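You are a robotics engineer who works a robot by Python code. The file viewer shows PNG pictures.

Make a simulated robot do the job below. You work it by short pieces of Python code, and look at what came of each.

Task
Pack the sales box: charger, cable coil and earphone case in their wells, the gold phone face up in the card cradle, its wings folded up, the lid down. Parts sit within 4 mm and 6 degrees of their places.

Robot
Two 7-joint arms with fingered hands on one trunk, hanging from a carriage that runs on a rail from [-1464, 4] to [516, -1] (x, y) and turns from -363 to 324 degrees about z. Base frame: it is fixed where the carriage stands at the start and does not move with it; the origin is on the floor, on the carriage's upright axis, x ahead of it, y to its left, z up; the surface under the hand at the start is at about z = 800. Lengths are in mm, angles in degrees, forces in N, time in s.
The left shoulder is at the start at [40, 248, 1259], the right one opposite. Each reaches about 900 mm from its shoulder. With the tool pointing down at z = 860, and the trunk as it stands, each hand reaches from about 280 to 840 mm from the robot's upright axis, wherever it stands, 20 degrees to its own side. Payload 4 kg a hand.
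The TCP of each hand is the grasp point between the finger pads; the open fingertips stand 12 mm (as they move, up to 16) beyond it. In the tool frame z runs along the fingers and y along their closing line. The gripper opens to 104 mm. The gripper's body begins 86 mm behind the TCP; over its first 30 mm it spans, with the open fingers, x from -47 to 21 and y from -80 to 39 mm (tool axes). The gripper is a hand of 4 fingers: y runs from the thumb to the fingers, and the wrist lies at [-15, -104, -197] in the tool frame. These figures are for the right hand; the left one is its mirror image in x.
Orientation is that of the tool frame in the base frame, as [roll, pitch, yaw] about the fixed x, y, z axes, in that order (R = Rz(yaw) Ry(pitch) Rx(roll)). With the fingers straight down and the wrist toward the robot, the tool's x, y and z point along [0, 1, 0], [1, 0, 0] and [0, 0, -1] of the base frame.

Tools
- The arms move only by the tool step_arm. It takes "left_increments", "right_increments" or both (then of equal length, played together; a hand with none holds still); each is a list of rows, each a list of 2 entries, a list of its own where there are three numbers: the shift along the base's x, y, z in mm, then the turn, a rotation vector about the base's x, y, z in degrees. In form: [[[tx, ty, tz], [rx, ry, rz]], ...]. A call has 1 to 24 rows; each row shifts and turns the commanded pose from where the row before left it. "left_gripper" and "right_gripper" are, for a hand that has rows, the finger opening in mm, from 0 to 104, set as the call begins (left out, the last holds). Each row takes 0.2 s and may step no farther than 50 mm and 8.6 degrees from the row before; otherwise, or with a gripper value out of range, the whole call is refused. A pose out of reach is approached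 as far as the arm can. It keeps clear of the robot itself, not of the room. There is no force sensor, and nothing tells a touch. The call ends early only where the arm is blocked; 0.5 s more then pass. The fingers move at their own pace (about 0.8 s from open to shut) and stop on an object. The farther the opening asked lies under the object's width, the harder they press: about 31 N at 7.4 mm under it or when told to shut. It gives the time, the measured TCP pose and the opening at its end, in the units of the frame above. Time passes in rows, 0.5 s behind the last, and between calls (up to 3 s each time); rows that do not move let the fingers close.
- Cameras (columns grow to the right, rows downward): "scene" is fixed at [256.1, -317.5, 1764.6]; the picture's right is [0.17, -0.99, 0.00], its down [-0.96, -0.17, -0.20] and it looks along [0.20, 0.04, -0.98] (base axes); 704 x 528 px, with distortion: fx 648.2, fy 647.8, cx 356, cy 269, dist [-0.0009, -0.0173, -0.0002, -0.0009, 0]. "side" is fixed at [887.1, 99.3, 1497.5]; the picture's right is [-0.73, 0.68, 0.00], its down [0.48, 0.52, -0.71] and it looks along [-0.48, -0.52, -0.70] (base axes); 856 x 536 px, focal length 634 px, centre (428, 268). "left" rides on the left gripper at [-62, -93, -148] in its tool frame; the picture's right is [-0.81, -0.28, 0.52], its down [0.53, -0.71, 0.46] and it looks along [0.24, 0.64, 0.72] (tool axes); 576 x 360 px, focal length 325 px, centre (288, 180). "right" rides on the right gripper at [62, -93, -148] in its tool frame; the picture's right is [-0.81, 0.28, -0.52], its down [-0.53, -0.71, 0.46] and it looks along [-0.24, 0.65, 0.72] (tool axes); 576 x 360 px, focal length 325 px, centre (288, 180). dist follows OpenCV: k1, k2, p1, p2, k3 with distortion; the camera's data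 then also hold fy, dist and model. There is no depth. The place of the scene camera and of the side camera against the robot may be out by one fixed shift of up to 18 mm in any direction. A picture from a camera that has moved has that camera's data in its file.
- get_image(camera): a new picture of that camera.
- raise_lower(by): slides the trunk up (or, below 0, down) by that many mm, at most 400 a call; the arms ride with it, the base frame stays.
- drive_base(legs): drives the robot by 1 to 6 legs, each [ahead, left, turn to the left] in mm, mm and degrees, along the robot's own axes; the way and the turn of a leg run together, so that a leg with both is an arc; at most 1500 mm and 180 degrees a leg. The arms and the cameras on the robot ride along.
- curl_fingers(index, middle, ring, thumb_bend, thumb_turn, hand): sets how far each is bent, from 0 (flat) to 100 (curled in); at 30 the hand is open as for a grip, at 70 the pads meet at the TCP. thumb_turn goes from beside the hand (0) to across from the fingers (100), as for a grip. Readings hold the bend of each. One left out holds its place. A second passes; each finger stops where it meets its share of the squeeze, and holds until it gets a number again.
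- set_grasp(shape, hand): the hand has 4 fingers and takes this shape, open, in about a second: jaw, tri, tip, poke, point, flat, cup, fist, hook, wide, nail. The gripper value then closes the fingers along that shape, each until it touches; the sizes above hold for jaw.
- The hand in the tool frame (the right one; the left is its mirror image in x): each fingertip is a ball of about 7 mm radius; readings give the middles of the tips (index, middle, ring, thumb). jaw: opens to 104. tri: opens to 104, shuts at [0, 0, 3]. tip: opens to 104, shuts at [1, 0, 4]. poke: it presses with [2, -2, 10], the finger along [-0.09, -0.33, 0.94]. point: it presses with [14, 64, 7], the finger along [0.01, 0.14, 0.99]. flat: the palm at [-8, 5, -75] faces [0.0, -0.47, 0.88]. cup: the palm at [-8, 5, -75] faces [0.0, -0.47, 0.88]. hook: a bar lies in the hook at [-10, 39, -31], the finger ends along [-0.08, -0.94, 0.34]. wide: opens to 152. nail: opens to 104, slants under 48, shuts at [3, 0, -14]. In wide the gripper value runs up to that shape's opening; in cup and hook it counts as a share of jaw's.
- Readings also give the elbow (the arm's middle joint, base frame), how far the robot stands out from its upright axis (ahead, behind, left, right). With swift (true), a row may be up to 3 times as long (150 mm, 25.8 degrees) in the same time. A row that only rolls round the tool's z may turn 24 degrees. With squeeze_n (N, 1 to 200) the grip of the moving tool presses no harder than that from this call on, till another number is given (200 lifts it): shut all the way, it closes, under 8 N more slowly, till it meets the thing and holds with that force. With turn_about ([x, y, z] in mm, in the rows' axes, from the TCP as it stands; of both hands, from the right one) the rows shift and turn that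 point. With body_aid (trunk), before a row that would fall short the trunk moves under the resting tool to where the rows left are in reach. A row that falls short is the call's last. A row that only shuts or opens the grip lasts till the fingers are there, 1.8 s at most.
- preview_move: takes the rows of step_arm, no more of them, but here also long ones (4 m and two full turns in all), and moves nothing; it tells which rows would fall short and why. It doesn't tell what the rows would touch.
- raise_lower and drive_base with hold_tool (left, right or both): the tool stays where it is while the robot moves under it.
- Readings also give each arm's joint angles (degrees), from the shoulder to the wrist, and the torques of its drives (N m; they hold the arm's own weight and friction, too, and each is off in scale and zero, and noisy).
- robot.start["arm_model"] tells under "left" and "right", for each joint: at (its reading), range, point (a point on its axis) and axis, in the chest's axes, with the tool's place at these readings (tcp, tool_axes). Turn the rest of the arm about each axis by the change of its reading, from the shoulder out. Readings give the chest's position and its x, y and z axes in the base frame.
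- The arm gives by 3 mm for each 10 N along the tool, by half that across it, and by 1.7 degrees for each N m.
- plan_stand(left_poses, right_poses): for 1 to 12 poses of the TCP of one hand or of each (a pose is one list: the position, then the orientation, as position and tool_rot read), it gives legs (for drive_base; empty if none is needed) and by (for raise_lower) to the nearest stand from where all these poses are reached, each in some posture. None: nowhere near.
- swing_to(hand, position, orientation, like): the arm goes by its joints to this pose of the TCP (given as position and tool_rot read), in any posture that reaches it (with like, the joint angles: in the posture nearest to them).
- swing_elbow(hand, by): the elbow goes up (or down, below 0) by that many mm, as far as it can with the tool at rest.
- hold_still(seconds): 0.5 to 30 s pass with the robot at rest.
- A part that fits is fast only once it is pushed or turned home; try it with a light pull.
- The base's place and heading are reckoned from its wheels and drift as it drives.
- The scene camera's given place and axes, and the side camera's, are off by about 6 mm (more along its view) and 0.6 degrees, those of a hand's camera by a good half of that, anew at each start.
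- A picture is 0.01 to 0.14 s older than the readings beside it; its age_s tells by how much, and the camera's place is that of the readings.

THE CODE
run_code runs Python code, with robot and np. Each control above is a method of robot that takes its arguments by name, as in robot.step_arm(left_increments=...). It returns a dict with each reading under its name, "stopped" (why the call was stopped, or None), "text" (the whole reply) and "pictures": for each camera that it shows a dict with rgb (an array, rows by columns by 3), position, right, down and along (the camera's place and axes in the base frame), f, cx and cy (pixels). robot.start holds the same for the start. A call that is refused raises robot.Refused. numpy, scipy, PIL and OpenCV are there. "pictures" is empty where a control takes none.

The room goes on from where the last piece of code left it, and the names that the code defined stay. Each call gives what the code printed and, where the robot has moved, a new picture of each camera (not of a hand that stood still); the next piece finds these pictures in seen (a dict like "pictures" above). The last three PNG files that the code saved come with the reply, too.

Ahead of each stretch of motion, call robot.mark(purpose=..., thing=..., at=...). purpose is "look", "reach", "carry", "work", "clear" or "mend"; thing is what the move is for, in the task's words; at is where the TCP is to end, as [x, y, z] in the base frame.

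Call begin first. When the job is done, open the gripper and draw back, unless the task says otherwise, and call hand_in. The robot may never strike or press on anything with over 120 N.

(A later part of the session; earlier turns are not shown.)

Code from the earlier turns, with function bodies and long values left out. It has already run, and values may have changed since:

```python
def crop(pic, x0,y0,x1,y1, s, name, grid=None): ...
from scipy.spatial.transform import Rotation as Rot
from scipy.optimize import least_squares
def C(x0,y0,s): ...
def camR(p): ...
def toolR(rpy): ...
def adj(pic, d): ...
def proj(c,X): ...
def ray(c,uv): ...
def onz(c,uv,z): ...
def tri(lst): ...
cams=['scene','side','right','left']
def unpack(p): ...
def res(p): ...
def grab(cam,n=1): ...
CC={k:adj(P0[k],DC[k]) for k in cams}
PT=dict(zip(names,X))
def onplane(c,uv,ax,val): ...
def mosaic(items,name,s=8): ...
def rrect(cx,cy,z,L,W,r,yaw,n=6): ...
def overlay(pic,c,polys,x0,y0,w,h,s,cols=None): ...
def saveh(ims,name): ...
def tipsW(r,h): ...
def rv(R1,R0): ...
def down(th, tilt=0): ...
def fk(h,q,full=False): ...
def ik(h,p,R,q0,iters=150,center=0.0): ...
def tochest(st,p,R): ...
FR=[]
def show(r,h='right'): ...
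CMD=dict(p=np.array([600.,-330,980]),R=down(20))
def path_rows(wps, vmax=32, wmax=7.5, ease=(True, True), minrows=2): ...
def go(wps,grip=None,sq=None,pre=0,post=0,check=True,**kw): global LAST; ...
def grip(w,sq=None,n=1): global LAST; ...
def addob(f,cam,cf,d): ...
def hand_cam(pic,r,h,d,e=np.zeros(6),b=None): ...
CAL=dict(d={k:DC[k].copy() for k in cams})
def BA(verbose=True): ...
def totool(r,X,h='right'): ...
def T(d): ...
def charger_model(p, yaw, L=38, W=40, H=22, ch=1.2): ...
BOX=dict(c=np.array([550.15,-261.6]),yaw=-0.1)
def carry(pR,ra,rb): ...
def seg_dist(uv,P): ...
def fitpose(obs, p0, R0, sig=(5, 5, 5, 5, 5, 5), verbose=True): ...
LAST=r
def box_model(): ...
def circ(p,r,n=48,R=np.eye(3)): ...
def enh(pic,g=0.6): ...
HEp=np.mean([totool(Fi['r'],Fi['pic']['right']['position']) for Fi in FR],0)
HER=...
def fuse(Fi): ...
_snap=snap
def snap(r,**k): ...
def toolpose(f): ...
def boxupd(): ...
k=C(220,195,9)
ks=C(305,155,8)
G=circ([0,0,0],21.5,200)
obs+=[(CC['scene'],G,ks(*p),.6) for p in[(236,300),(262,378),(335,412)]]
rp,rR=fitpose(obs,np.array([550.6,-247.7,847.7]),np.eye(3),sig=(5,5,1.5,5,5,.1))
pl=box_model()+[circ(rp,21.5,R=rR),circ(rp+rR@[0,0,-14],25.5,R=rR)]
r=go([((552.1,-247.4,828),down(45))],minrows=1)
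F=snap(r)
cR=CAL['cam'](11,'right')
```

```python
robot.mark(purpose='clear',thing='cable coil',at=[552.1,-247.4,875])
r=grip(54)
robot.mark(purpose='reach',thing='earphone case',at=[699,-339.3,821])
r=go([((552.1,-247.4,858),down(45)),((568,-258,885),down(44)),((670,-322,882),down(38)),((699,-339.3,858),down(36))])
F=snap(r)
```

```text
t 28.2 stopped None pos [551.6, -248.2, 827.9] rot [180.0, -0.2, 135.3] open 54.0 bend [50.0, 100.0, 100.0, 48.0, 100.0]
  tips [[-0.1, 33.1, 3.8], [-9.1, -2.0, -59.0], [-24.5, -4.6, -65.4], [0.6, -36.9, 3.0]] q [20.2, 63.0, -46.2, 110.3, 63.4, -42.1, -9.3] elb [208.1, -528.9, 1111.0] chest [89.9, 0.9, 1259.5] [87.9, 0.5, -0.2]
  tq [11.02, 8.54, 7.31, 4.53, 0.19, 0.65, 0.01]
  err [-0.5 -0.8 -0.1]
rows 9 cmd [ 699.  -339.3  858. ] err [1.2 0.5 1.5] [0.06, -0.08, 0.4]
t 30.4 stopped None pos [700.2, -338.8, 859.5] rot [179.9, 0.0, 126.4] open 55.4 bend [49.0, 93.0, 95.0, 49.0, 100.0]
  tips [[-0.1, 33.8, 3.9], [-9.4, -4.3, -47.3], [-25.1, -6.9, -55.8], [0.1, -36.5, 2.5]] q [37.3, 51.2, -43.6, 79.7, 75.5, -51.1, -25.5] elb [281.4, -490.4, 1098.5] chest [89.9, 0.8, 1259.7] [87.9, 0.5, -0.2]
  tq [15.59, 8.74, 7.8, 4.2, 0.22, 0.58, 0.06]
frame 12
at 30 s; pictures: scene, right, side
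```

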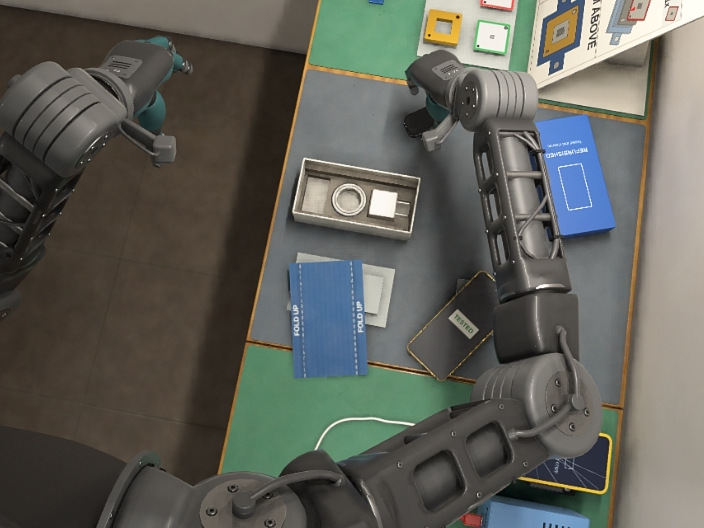

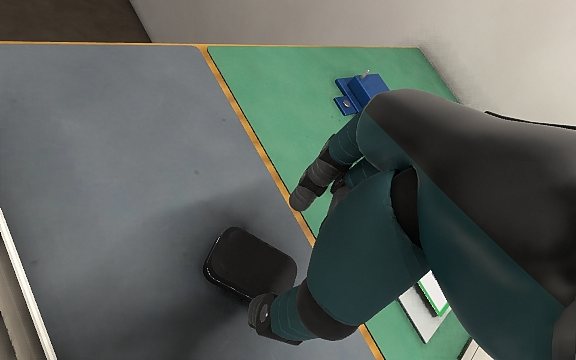

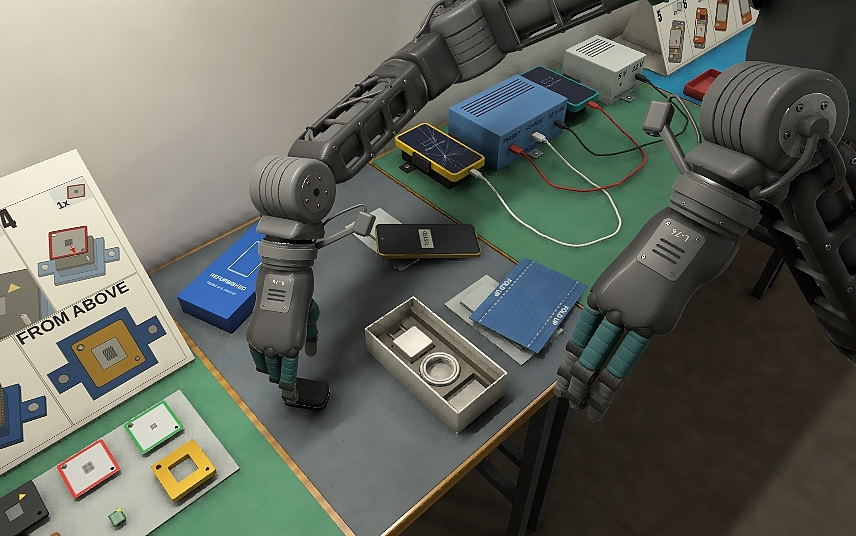

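```python
from scipy.ndimage import map_coordinates, gaussian_filter1d
def gray(pic): return pic['rgb'].astype(float).mean(2)
def scan(img,c,A,B,n,kind,half=4,minc=12):
    # look along the normal of the projected segment for a ridge or a step; returns (t, uv)
    out=[]
    for t in np.linspace(0,1,n):
        X=A+(B-A)*t; u=proj(c,[X,X+(B-A)*1e-3]); d=u[1]-u[0]; d/=np.linalg.norm(d); nn=np.array([-d[1],d[0]]); u=u[0]
        s=np.arange(-half-3,half+3.01,0.1); pts=u+s[:,None]*nn
        if pts.min()<2 or pts[:,0].max()>img.shape[1]-2 or pts[:,1].max()>img.shape[0]-2: continue
        pr=np.mean([map_coordinates(img,[pts[:,1]+j*d[1]-.5,pts[:,0]+j*d[0]-.5],order=1) for j in(-2,-1,0,1,2)],0)
        if kind=='ridge': g=-gaussian_filter1d(pr,10,order=2)*200
        else:
            g=gaussian_filter1d(pr,6,order=1)*20; g={'+':g,'-':-g,'abs':np.abs(g)}[kind]
        m=np.abs(s)<=half; i=np.where(m)[0][g[m].argmax()]
        if g[i]>minc and abs(s[i])<half-0.15: out.append((X,u+s[i]*nn))
    return out
def fitbox(f,which=('scene','side'),ref=None,verbose=True):
    Fi=FR[f]; p=np.r_[BOX['c'],BOX['z']]; R=toolR([0,0,BOX['yaw']]); L=np.array([[42.05,87.1,0],[42.05,-87.1,0],[-42.05,-87.1,0],[-42.05,87.1,0],[42.05,87.1,0]])
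    for it in range(2):
        obs=[]
        for k in which:
            c=CAL['cam'](f,k); img=gray(Fi['pic'][k])
            for i in range(4):
                A=L[i]*.93+L[i+1]*.07; B=L[i]*.07+L[i+1]*.93
                for X,uv in scan(img,c,R@A+p,R@B+p,24 if i%2==0 else 12,'ridge',3,25): obs.append((c,L[i:i+2],uv,.25))
        p,R=fitpose(obs,p,R,sig=(5,5,.01,.01,.01,5),verbose=verbose and it==1)
    return p,float(Rot.from_matrix(R).as_euler('xyz',degrees=True)[2])
for f in (0,7,12): print(f); fitbox(f)
F=FR[12]; cR=CAL['cam'](12,'right')
def case_model(p,R):
    return [rrect(0,0,0,48,26,6,0)@R.T+p,rrect(0,0,-3,54,32,9,0)@R.T+p,rrect(0,0,-19.5,54,32,9,0)@R.T+p]
c0={kk:CAL['cam'](0,kk) for kk in cams}
a=C(392,90,8); b=C(275-60,365,8); c=C(482-120,5,8)
case=tri([(c0['scene'],a(251,226)),(c0['side'],b(722,190)),(c0['left'],c(1205,210)),(CAL['cam'](2,'right'),C(0,80,4)(1069,636))]); print('case',case)
pl=case_model(case,toolR([0,0,-54]))
saveh([overlay(enh(F['pic']['right'],.5),cR,pl,195,215,115,100,8),overlay(enh(FR[2]['pic']['right'],.7),CAL['cam'](2,'right'),pl,230,212,68,60,10)],'a.png')
pl=box_model()+[circ([550.6,-249.1,819.8],21.5)]
saveh([overlay(F['pic']['side'],CC['side'],pl,385,315,90,80,9),overlay(F['pic']['scene'],CC['scene'],pl,320,165,100,70,8)],'b.png')
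```

```text
0
pose [550.46, -261.98, 845.19] [-0.0, -0.0, -0.13] sd [0.04, 0.05, 0.01, 0.01, 0.01, 0.05] rms 0.37
7
pose [550.6, -262.08, 845.19] [0.0, -0.0, -0.12] sd [0.04, 0.06, 0.01, 0.01, 0.01, 0.05] rms 0.44
12
pose [551.17, -261.37, 845.19] [0.0, -0.0, -0.23] sd [0.04, 0.06, 0.01, 0.01, 0.01, 0.05] rms 0.47
case [ 698.8 -339.5  823.2]
at 30 s; pictures: a.png, b.png
```

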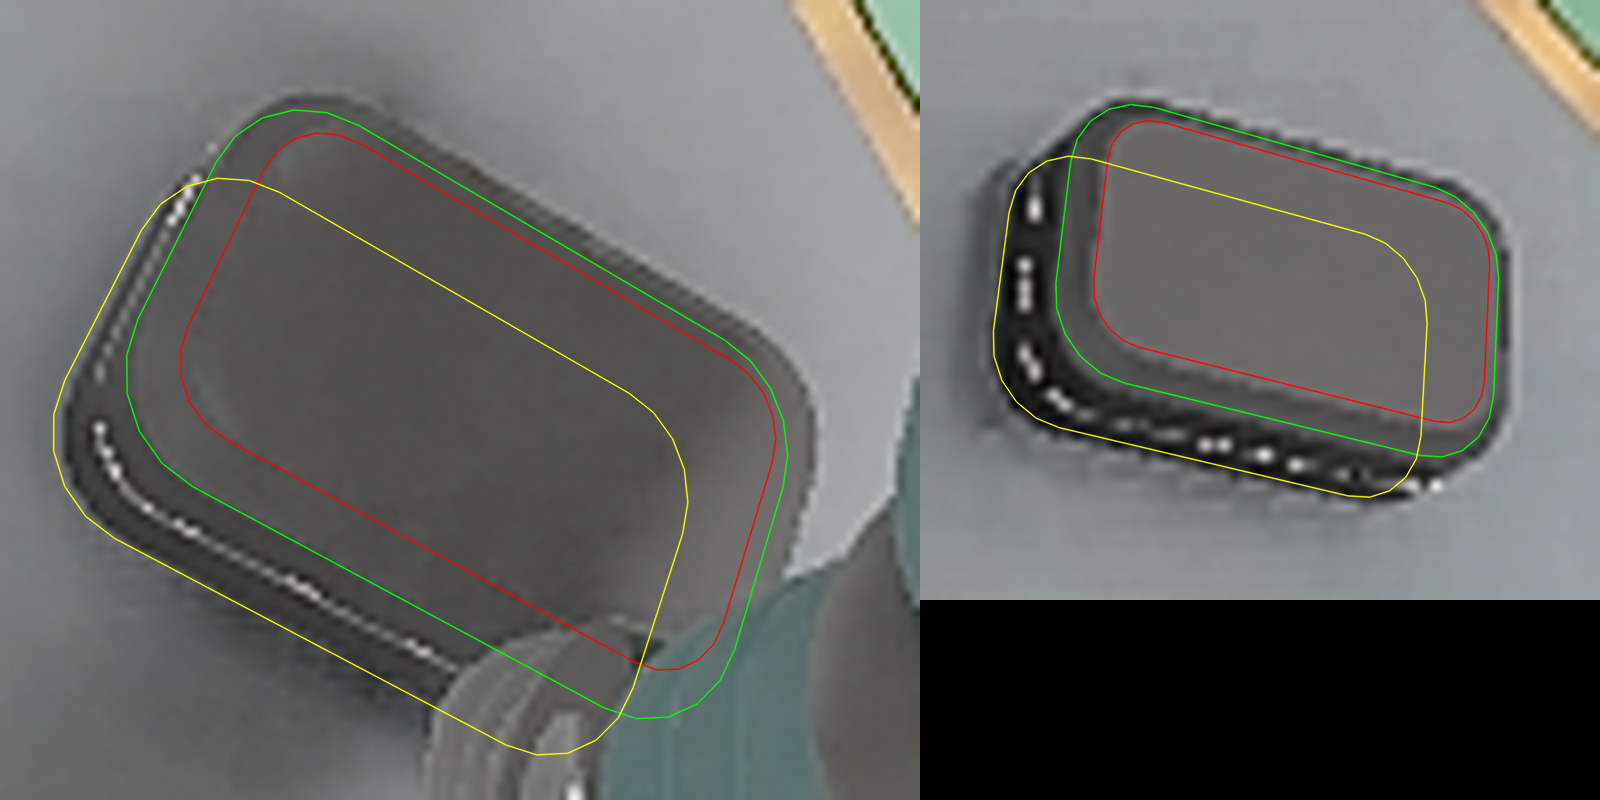

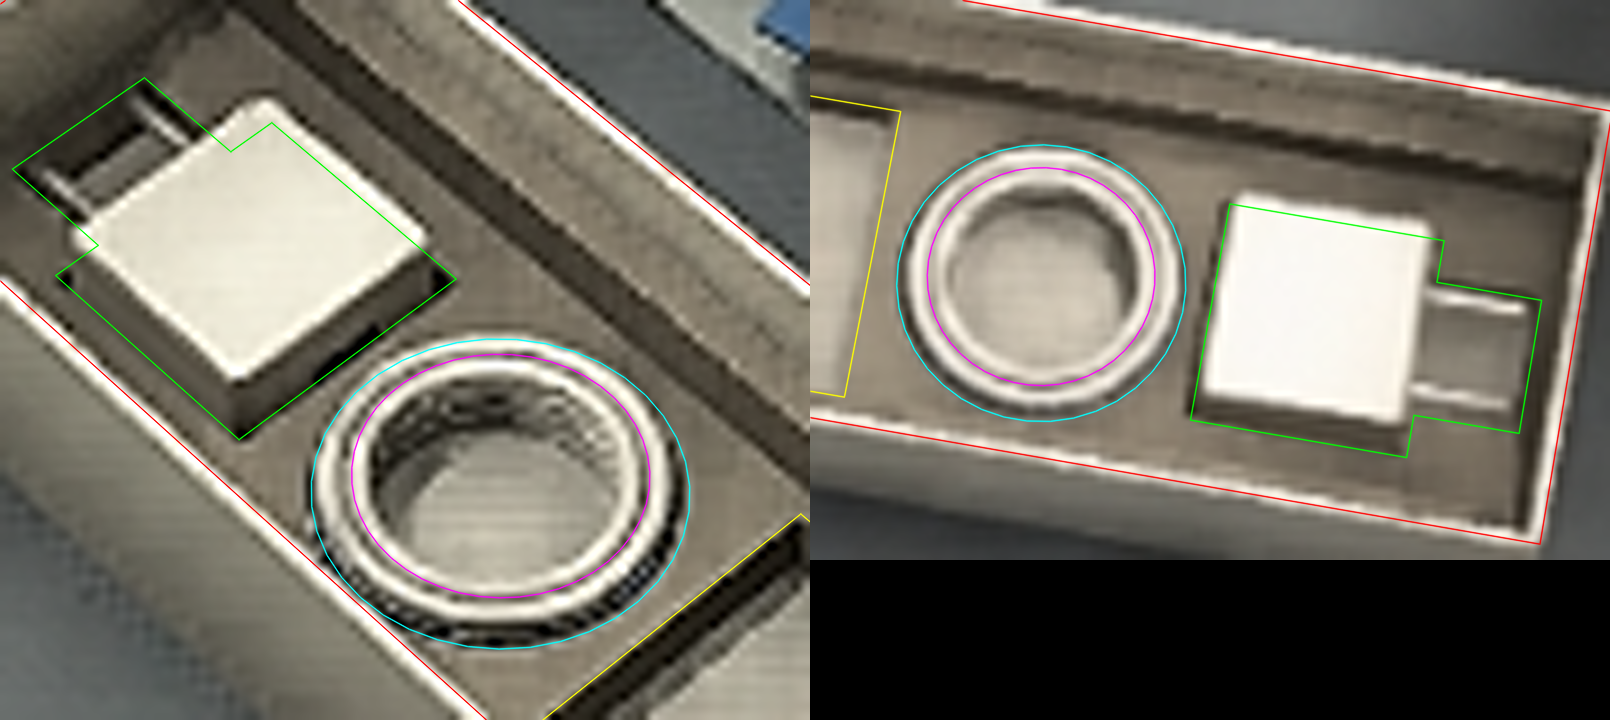

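```python
p,yw=fitbox(12,verbose=False); BOX.update(c=p[:2]+[0.1,0],yaw=yw+0.03)
k=C(195,215,8); Ltop=rrect(0,0,-3,54.4,32.4,9,0,12); Lbot=rrect(0,0,-19.5,54.4,32.4,9,0,12)
obs=[(cR,Ltop,k(*p),.4) for p in[(265,108),(320,94),(430,140),(560,212),(700,292),(780,345),(816,420),(805,510),(790,560)]]+[(cR,Lbot,k(*p),.6) for p in[(64,420),(85,490),(150,548),(280,620),(100,320)]]
cp,cRm=fitpose(obs,case,toolR([0,0,-54]),sig=(3,3,.8,.1,.1,3))
d=toolpose(12)[0]-CMD['p']; print('tool-cmd',d)
th=Rot.from_matrix(cRm).as_euler('xyz',degrees=True)[2]+90-0.3
tg=cp-d*0.7+1.2*down(th)[:,1]; tg[2]=820.6; print(tg,th)
robot.mark(purpose='reach',thing='earphone case',at=tg.tolist())
r=go([(tg,down(th))],grip=48,vmax=16)
r=grip(0,sq=8)
F=snap(r); print(tipsW(r,'right')); cR=CAL['cam'](13,'right')
pl=case_model(cp,cRm)+[t[None] for t in tipsW(F['r'],'right')[[0,3]]]
saveh([overlay(enh(F['pic']['right'],.5),cR,pl,205,130,140,210,5),overlay(enh(F['pic']['side'],.5),CC['side'],pl,265,340,80,85,9)],'a.png')
```

```text
pose [698.7, -339.73, 827.37] [-0.0, -0.01, -52.84] sd [0.46, 0.14, 0.68, 0.1, 0.1, 0.56] rms 0.59
tool-cmd [0.9 0.4 1. ]
[ 699.1 -339.3  820.6] 36.86318407411933
rows 4 cmd [ 699.1 -339.3  820.6] err [-0.6 -1.5  1. ] [-0.1, -0.2, -0.16]
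t 31.6 stopped None pos [698.5, -340.8, 821.6] rot [179.9, 0.2, 126.7] open 48.1 bend [51.0, 93.0, 95.0, 52.0, 100.0]
  tips [[-0.8, 29.9, 3.8], [-9.4, -4.3, -47.3], [-25.1, -6.9, -55.8], [0.1, -31.5, 2.6]] q [35.4, 48.6, -44.0, 75.3, 76.0, -48.0, -29.8] elb [279.8, -479.3, 1082.6] chest [89.9, 1.0, 1259.7] [87.9, 0.6, -0.2]
  tq [16.45, 8.36, 7.36, 4.2, 0.15, 0.47, 0.07]
t 33.1 stopped None pos [698.9, -340.9, 822.0] rot [179.9, 0.2, 126.7] open 28.1 bend [58.0, 96.0, 98.0, 59.0, 100.0]
  tips [[-0.8, 20.5, 3.9], [-8.2, -3.9, -51.8], [-24.5, -7.2, -60.5], [-0.1, -23.3, 3.0]] q [35.5, 48.6, -44.0, 75.2, 75.9, -48.0, -29.8] elb [283.1, -475.6, 1082.9] chest [89.9, 1.0, 1259.7] [87.9, 0.5, -0.2]
  tq [15.8, 8.31, 7.59, 4.6, 0.22, 0.55, 0.05]
  err [-0.2 -1.6  1.4]
frame 13
[[ 715.8 -329.3  818.1]
 [ 700.5 -349.7  873.8]
 [ 707.6 -364.7  882.6]
 [ 680.3 -354.9  819. ]]
at 33 s; pictures: scene, right, side, a.png
```

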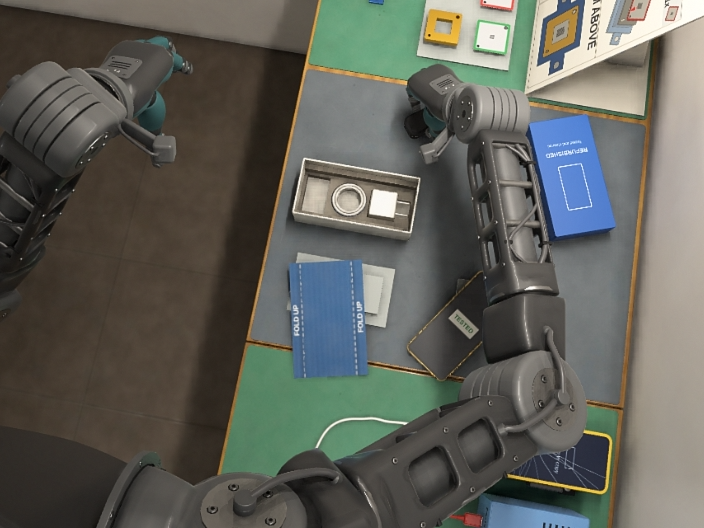

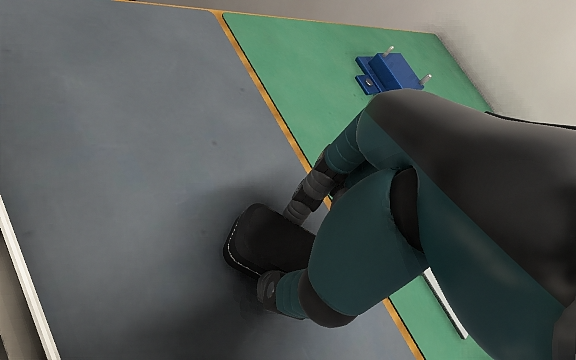

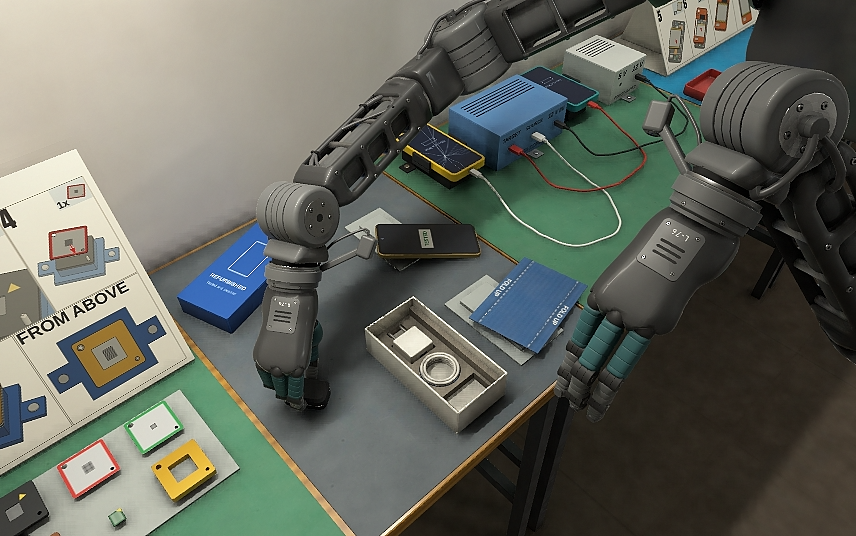

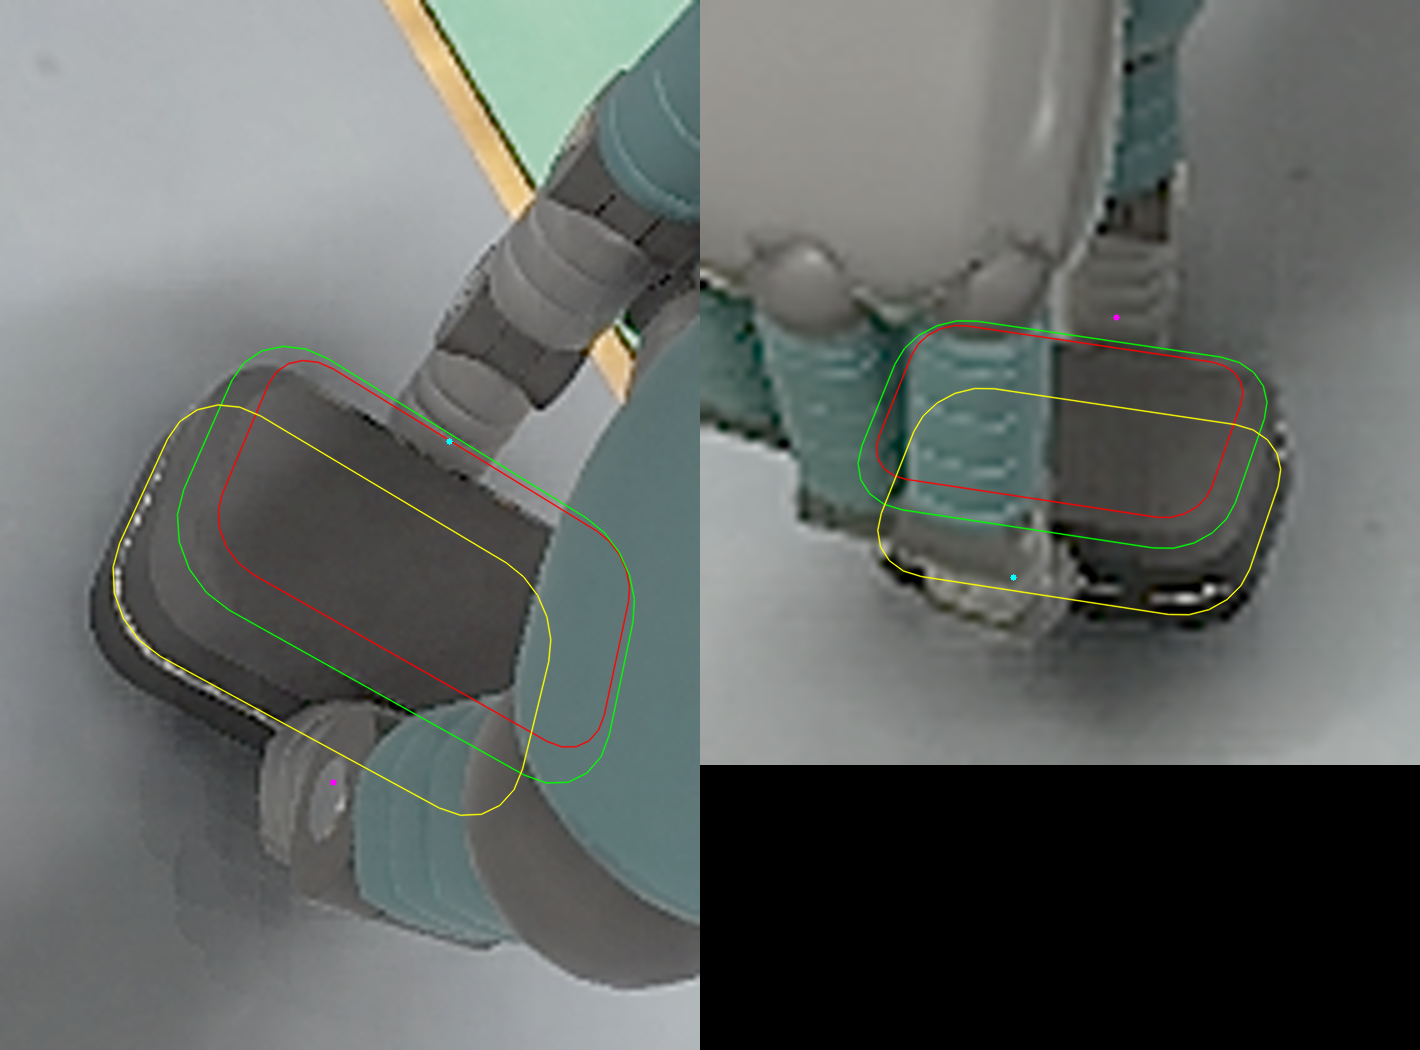

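```python
k=C(205,130,5); kd=C(265-700/9,340,9)
Ltop=rrect(0,0,-3,54.6,32.8,9,0,12); Lbot=rrect(0,0,-19.5,54.6,32.8,9,0,12)
obs=[(cR,Ltop,k(*p),.6) for p in[(225,380),(262,365),(330,395),(500,495),(550,525)]]+[(cR,Lbot,k(*p),.6) for p in[(90,610),(110,665),(160,705),(250,750),(110,540)]]
obs+=[(CC['side'],Ltop,kd(*p),.6) for p in[(1200,358),(1268,385),(1280,420)]]+[(CC['side'],Lbot,kd(*p),.6) for p in[(1100,615),(1200,626),(1262,575)]]
cp,cRm=fitpose(obs,np.array([698.8,-339.8,823.2]),toolR([0,0,-53.3]),sig=(3,3,.3,.3,.3,3))
tp,tR=toolpose(13); cin=(cp-tp)@tR; cinR=tR.T@cRm; print('in tool',cin,Rot.from_matrix(cinR).as_euler('xyz',degrees=True))
wellE=box_model()[2][:-1].mean(0); print('well',wellE)
Rt=down(90+BOX['yaw'],-17.5); x=wellE[0]-(Rt@cin)[0]
robot.mark(purpose='carry',thing='earphone case',at=[x,-204.6,841])
r=go([((697,-337,860),down(38)),((665,-305,895),down(52,-4)),((590,-232,897),down(78,-13)),((x,-205,880),Rt),((x,-205,861),Rt)])
F=snap(r); cR=CAL['cam'](14,'right'); tp,tR=toolpose(14)
pl=box_model()+case_model(tp+tR@cin,tR@cinR)
saveh([overlay(enh(F['pic']['right'],.6),cR,pl,110,110,270,250,4)],'a.png')
saveh([overlay(enh(F['pic']['scene']),CC['scene'],pl,280,145,90,85,8),overlay(enh(F['pic']['side']),CC['side'],pl,420,330,100,100,8)],'b.png')
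saveh([overlay(enh(F['pic']['left']),CAL['cam'](14,'left'),pl,466,100,110,200,5)],'c.png')
```

```text
pose [697.55, -340.53, 823.18] [-0.01, -0.05, -51.5] sd [0.23, 0.2, 0.25, 0.3, 0.3, 0.78] rms 0.97
in tool [ 0.7 -0.8 -1.6] [179.9  -0.1 178.2]
well [ 551.5 -198.2  815.8]
rows 11 cmd [ 552.2 -205.   861. ] err [0.1 0.7 1. ] [0.2, 0.1, 0.1]
t 35.9 stopped None pos [552.3, -204.3, 862.0] rot [162.3, -0.1, 179.9] open 27.4 bend [58.0, 100.0, 100.0, 59.0, 100.0]
  tips [[-0.7, 20.6, 4.8], [-8.1, -4.1, -57.8], [-25.6, -5.1, -65.2], [-0.1, -23.3, 3.0]] q [23.8, 51.0, -38.0, 92.3, 108.0, -66.5, -79.6] elb [241.5, -489.1, 1070.3] chest [89.7, 0.5, 1260.0] [87.9, 0.5, -0.2]
  tq [12.45, 8.63, 7.67, 5.17, 0.87, 0.04, 0.07]
frame 14
at 36 s; pictures: scene, right, side, a.png, b.png, c.png
```

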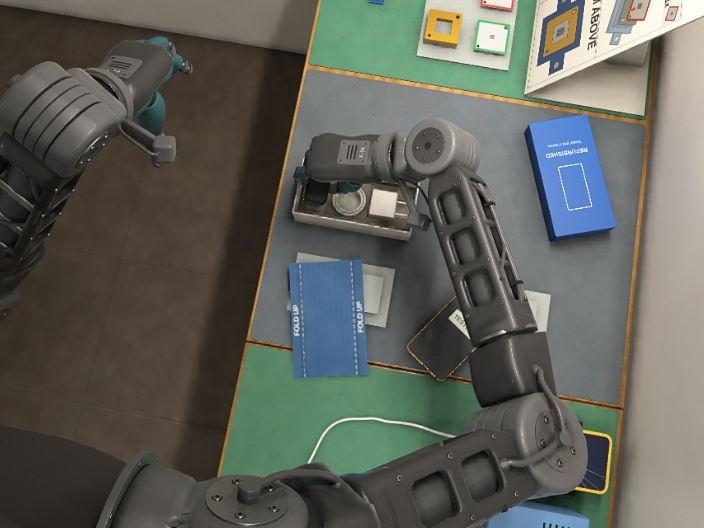

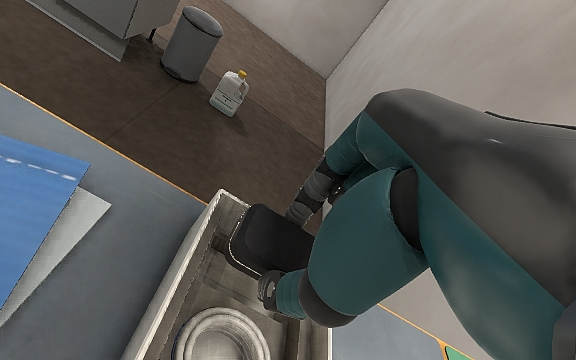

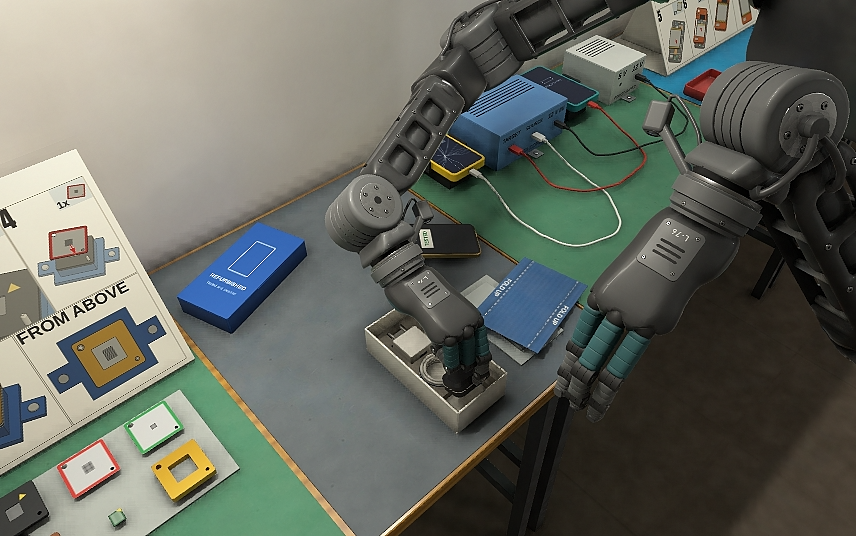

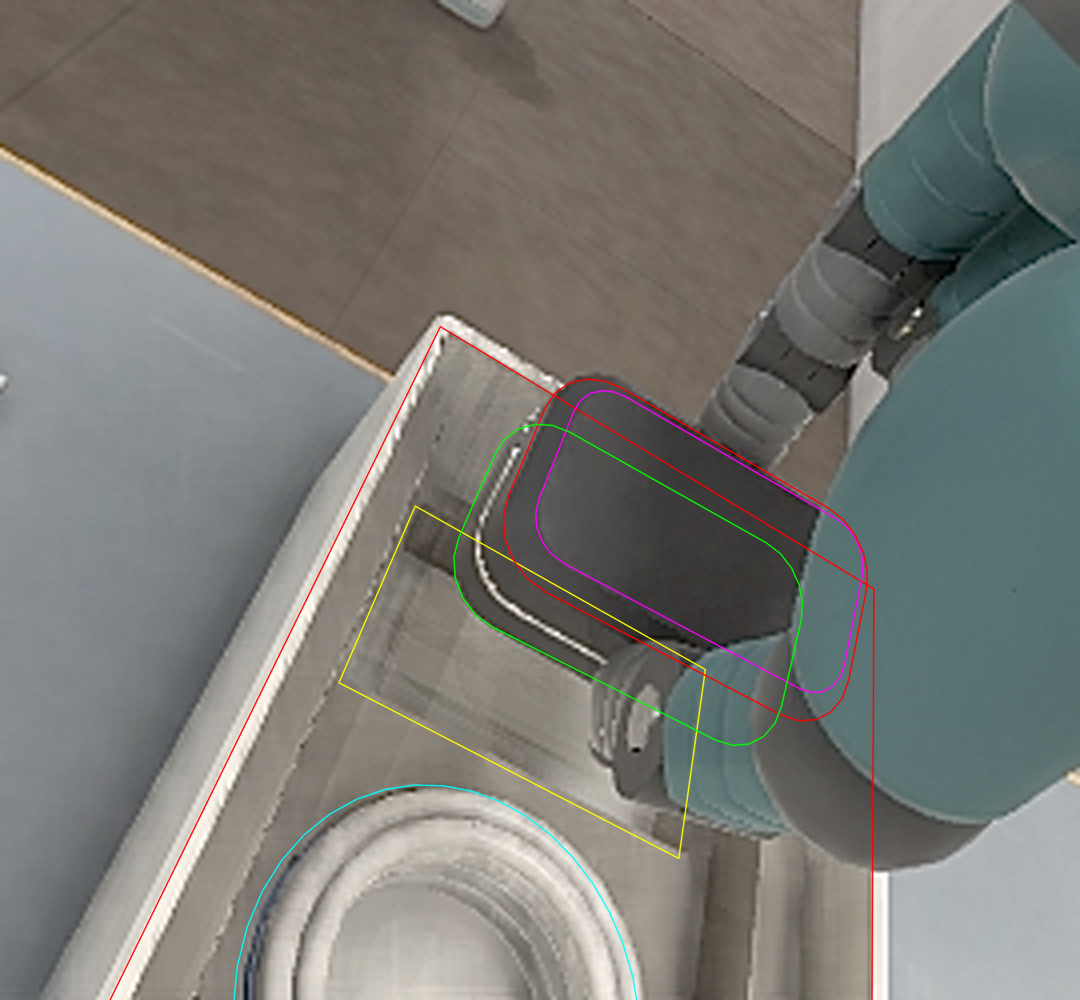

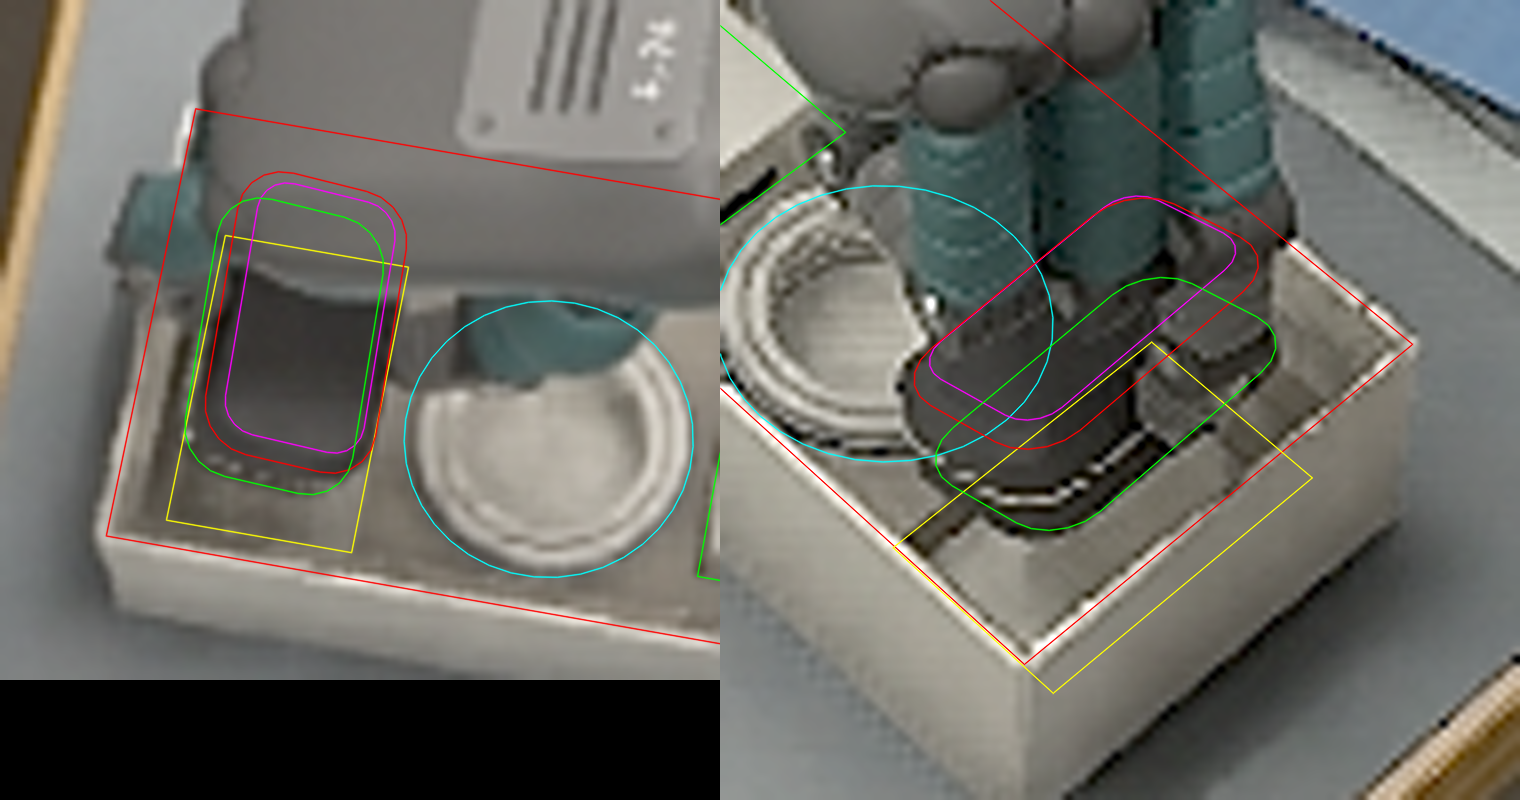

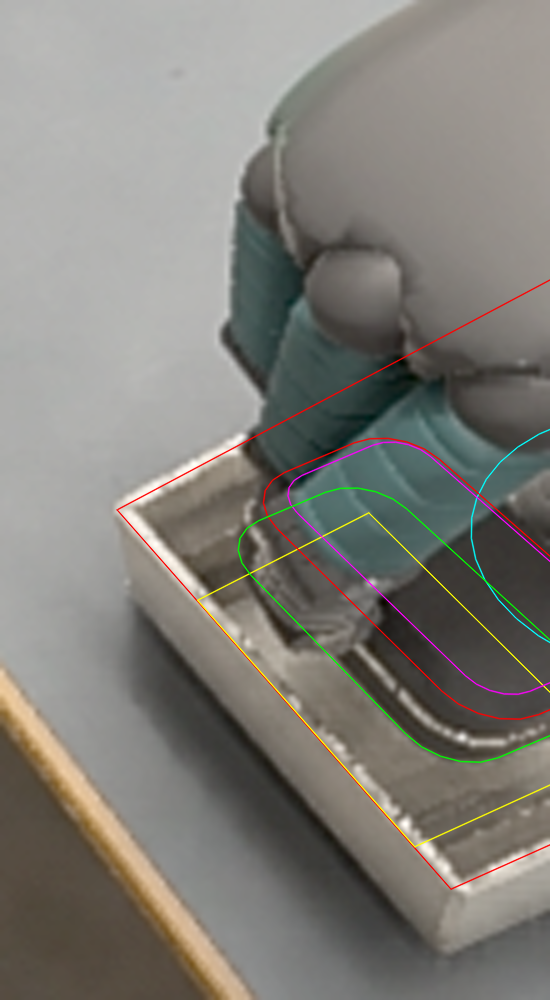

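```python
LR=np.array([[42.05,87.1,0],[42.05,-87.1,0],[-42.05,-87.1,0],[-42.05,87.1,0],[42.05,87.1,0]])
def boxW(L): return np.atleast_2d(np.array(L,float))@toolR([0,0,BOX['yaw']]).T+np.r_[BOX['c'],BOX['z']]
def refine_frame(f,k='right',pts=(),auto=True,half=4):
    Fi=FR[f]; img=gray(Fi['pic'][k]); e=np.zeros(6); W=boxW(LR)
    for it in range(2):
        CAL['E'][(f,k)]=e; c=CAL['cam'](f,k); ob=[]
        if auto:
            for i in range(4):
                for X,uv in scan(img,c,W[i]*.95+W[i+1]*.05,W[i]*.05+W[i+1]*.95,30 if i%2==0 else 16,'ridge',half,25): ob.append((W[i:i+2],uv))
        def fn(x):
            CAL['E'][(f,k)]=x; c=CAL['cam'](f,k)
            r=[seg_dist(uv,proj(c,L))/.7 for L,uv in ob]
            for X,uv in pts: r+=list((proj(c,X)[0]-uv)/.4)
            return np.r_[r,x/[.7,.7,.7,.08,.08,.08]]
        s=least_squares(fn,e,loss='cauchy',f_scale=1.5); e=s.x
    CAL['E'][(f,k)]=e; print(k,'frame',f,'n',len(ob),'e',e.round(2).tolist(),'med',round(float(np.median(np.abs(s.fun[:-6]))),2))
k=C(110,110,4)
refine_frame(14,pts=[(boxW([-42.05,87.1,0]),k(445,321))]); refine_frame(14,'left',half=2)
cR=CAL['cam'](14,'right'); cL=CAL['cam'](14,'left'); tp,tR=toolpose(14); print('tool',tp,tp-CMD['p'])
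Lz=rrect(0,0,-11.3,55,33,9.5,0,12); ks=C(280,145,8); kd=C(420-90,330,8); kl=C(466,100,5)
obs=[(cR,Lz,k(*p),.4) for p in[(515,452),(490,505),(478,545),(485,582),(515,612),(560,637),(598,658)]]
obs+=[(CC['side'],Lz,kd(*p),.4) for p in[(925,448),(965,478),(1005,495),(1040,500),(1075,488),(1105,466),(1140,437)]]
obs+=[(cL,Lz,kl(*p),.4) for p in[(360,652),(400,693),(440,730),(490,743),(540,735)]]
obs+=[(CC['scene'],Lz,ks(*p),.5) for p in[(188,436),(213,457),(235,468),(300,482)]]
cp,cRm=fitpose(obs,tp+tR@cin,tR@cinR,sig=(2,2,1,3,3,3))
cc=cp+cRm@[0,0,-11.3]; print('centre',cc,'rel well',cc-wellE,'axes',cRm.round(3).tolist())
print('tips',np.array(LAST['right_fingertips'])[[0,3]]@tR.T+tp)
```

```text
right frame 14 n 24 e [-0.68, -0.21, -1.52, 0.01, 0.0, -0.08] med 0.32
left frame 14 n 17 e [-0.03, 0.94, -0.23, 0.03, 0.0, -0.01] med 0.13
tool [ 551.4 -204.2  860.3] [-0.8  0.8 -0.7]
pose [551.69, -205.15, 860.72] [18.78, -0.96, -0.09] sd [0.13, 0.16, 0.26, 2.46, 0.82, 0.8] rms 0.79
centre [ 551.9 -201.5  850. ] rel well [ 0.4 -3.3 34.2] axes [[1.0, -0.004, -0.016], [-0.001, 0.947, -0.322], [0.017, 0.322, 0.947]]
tips [[ 552.1 -183.1  862. ]
 [ 551.4 -225.5  850.4]]
at 36 s; pictures: none, as the robot has not moved
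```

```python
robot.mark(purpose='carry',thing='earphone case',at=[551.9,-206.1,841.5])
r=go([((551.9,-206.1,851),Rt),((551.9,-206.1,841.3),Rt)],vmax=8)
F=snap(r); refine_frame(15); cR=CAL['cam'](15,'right'); tp2,tR2=toolpose(15); print(tp2)
D=tR2@tR.T; cp2=D@(cp-tp)+tp2; cR2=D@cRm; print('centre rel well',cp2+cR2@[0,0,-11.3]-wellE)
pl=box_model()+[Lz@cR2.T+cp2]
saveh([overlay(enh(F['pic']['right'],.6),cR,pl,170,150,190,200,5),overlay(enh(F['pic']['left']),cL,pl,476,160,100,140,7)],'a.png')
```

```text
rows 5 cmd [ 551.9 -206.1  841.3] err [0.6 0.5 0.7] [0.2, 0.1, 0.1]
t 37.3 stopped None pos [552.5, -205.6, 842.0] rot [162.3, -0.1, 179.9] open 25.8 bend [59.0, 100.0, 100.0, 59.0, 100.0]
  tips [[0.5, 20.7, 3.9], [-8.2, -3.8, -59.6], [-25.2, -4.0, -66.1], [-0.8, -22.9, 2.9]] q [23.0, 49.5, -38.4, 89.8, 107.6, -66.3, -82.0] elb [239.9, -481.9, 1063.9] chest [89.6, 0.5, 1260.0] [87.9, 0.5, -0.2]
  tq [12.68, 7.81, 6.94, 4.76, 0.66, 0.15, 0.05]
frame 15
right frame 15 n 32 e [-0.57, -0.19, -0.67, 0.01, 0.0, -0.14] med 0.24
[ 551.2 -205.8  841.1]
centre rel well [ 0.2 -5.  15. ]
at 37 s; pictures: scene, right, side, a.png
```

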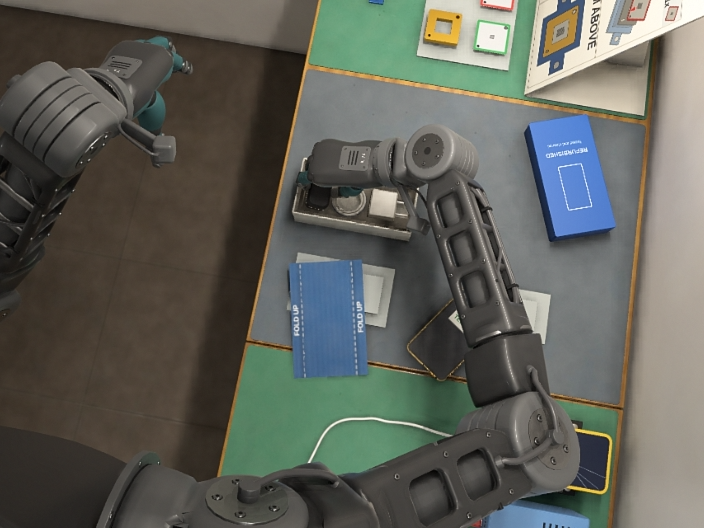

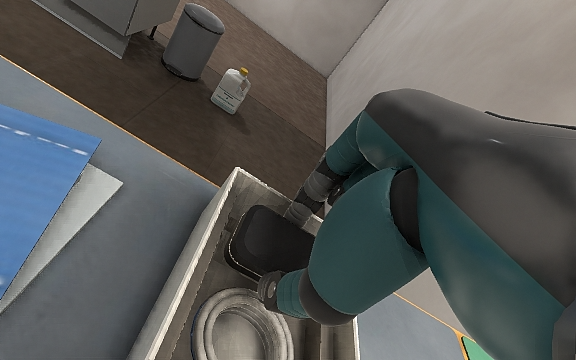

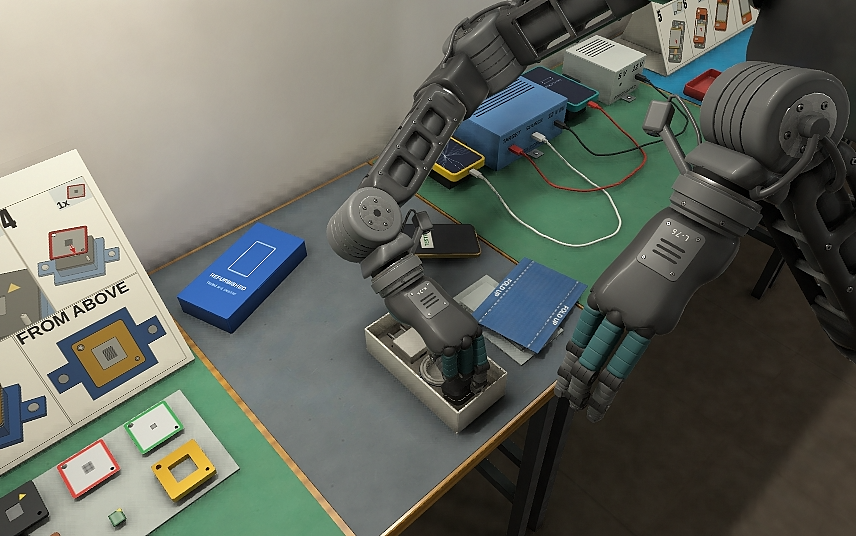

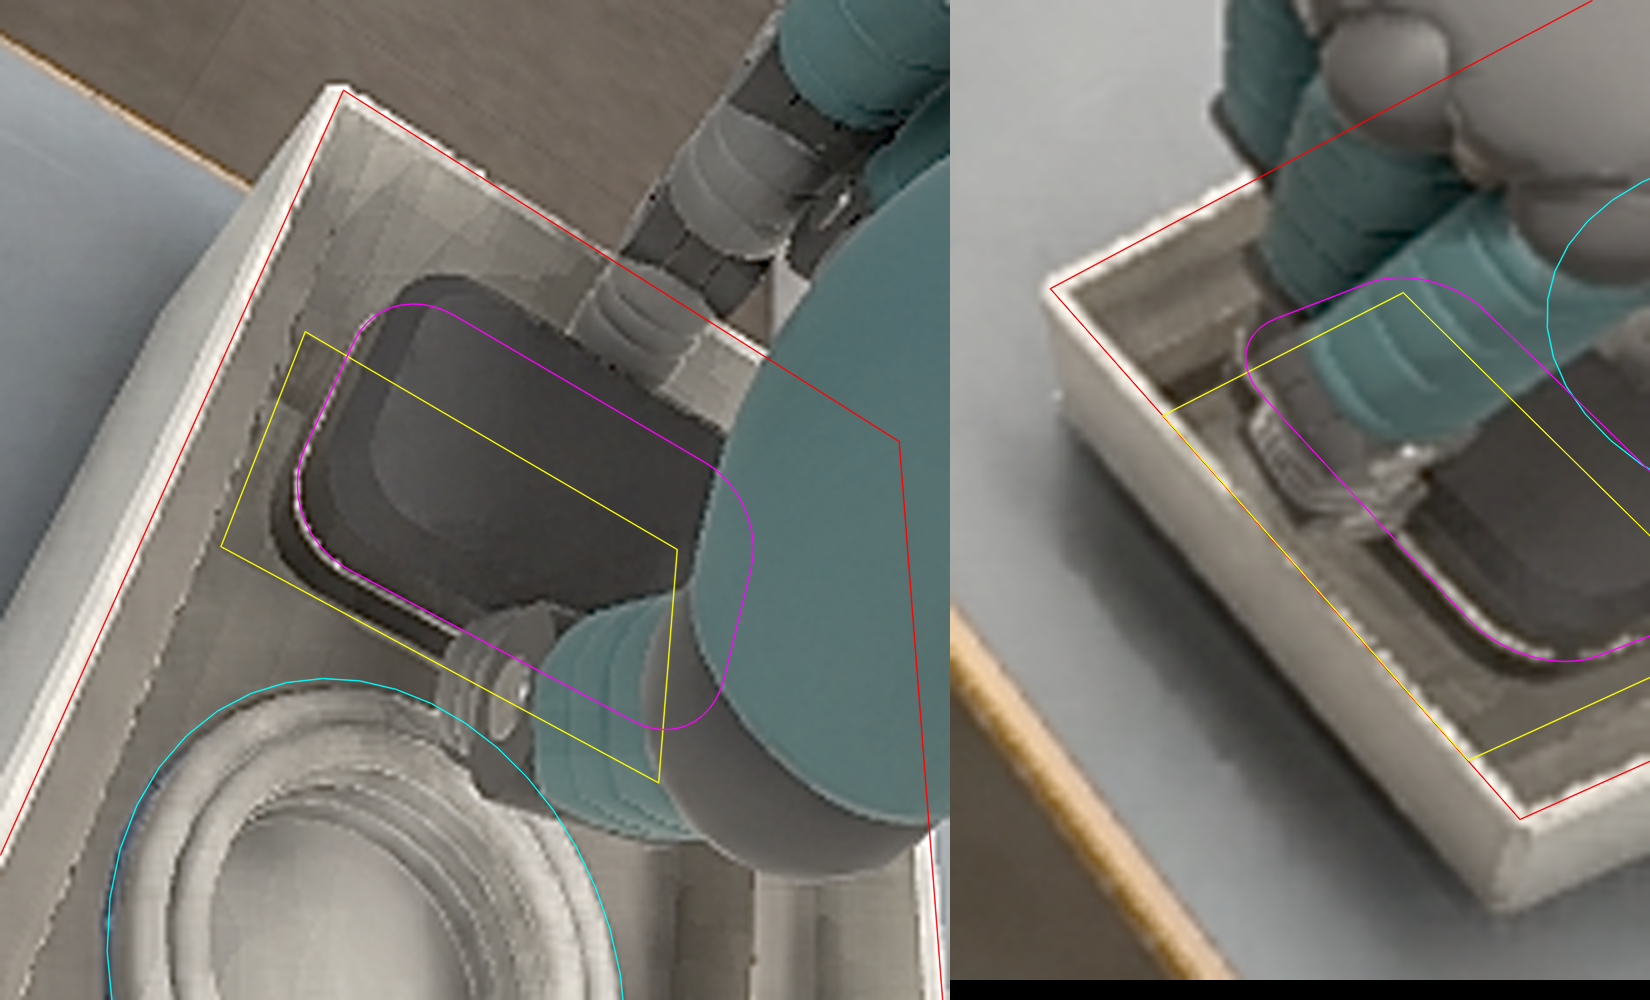

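```python
robot.mark(purpose='clear',thing='earphone case',at=[551.9,-206.1,841.3])
r=robot.curl_fingers(thumb_bend=53,hand='right'); LAST=r; show(r)
F=snap(r); refine_frame(16); cR=CAL['cam'](16,'right')
pl=box_model()+[Lz@toolR([0,0,BOX['yaw']]).T+[wellE[0],wellE[1],826.7]]
saveh([overlay(enh(F['pic']['right'],.6),cR,pl,170,150,190,200,5),overlay(enh(F['pic']['left']),cL,pl,476,160,100,140,7)],'a.png')
```

```text
t 38.1 stopped None pos [552.7, -206.0, 842.1] rot [162.4, -0.1, 179.8] open 37.6 bend [58.0, 100.0, 100.0, 54.0, 100.0]
  tips [[0.5, 20.7, 3.9], [-8.2, -3.8, -59.6], [-25.2, -4.0, -66.1], [-2.2, -30.7, 2.8]] q [23.0, 49.6, -38.4, 89.8, 107.6, -66.3, -81.9] elb [239.9, -481.9, 1063.9] chest [89.7, 0.5, 1260.0] [87.9, 0.5, -0.2]
  tq [12.97, 8.43, 7.08, 4.94, 0.74, 0.08, 0.04]
frame 16
right frame 16 n 30 e [-0.56, 0.05, -0.77, 0.01, 0.01, -0.09] med 0.35
at 38 s; pictures: scene, right, side, a.png
```

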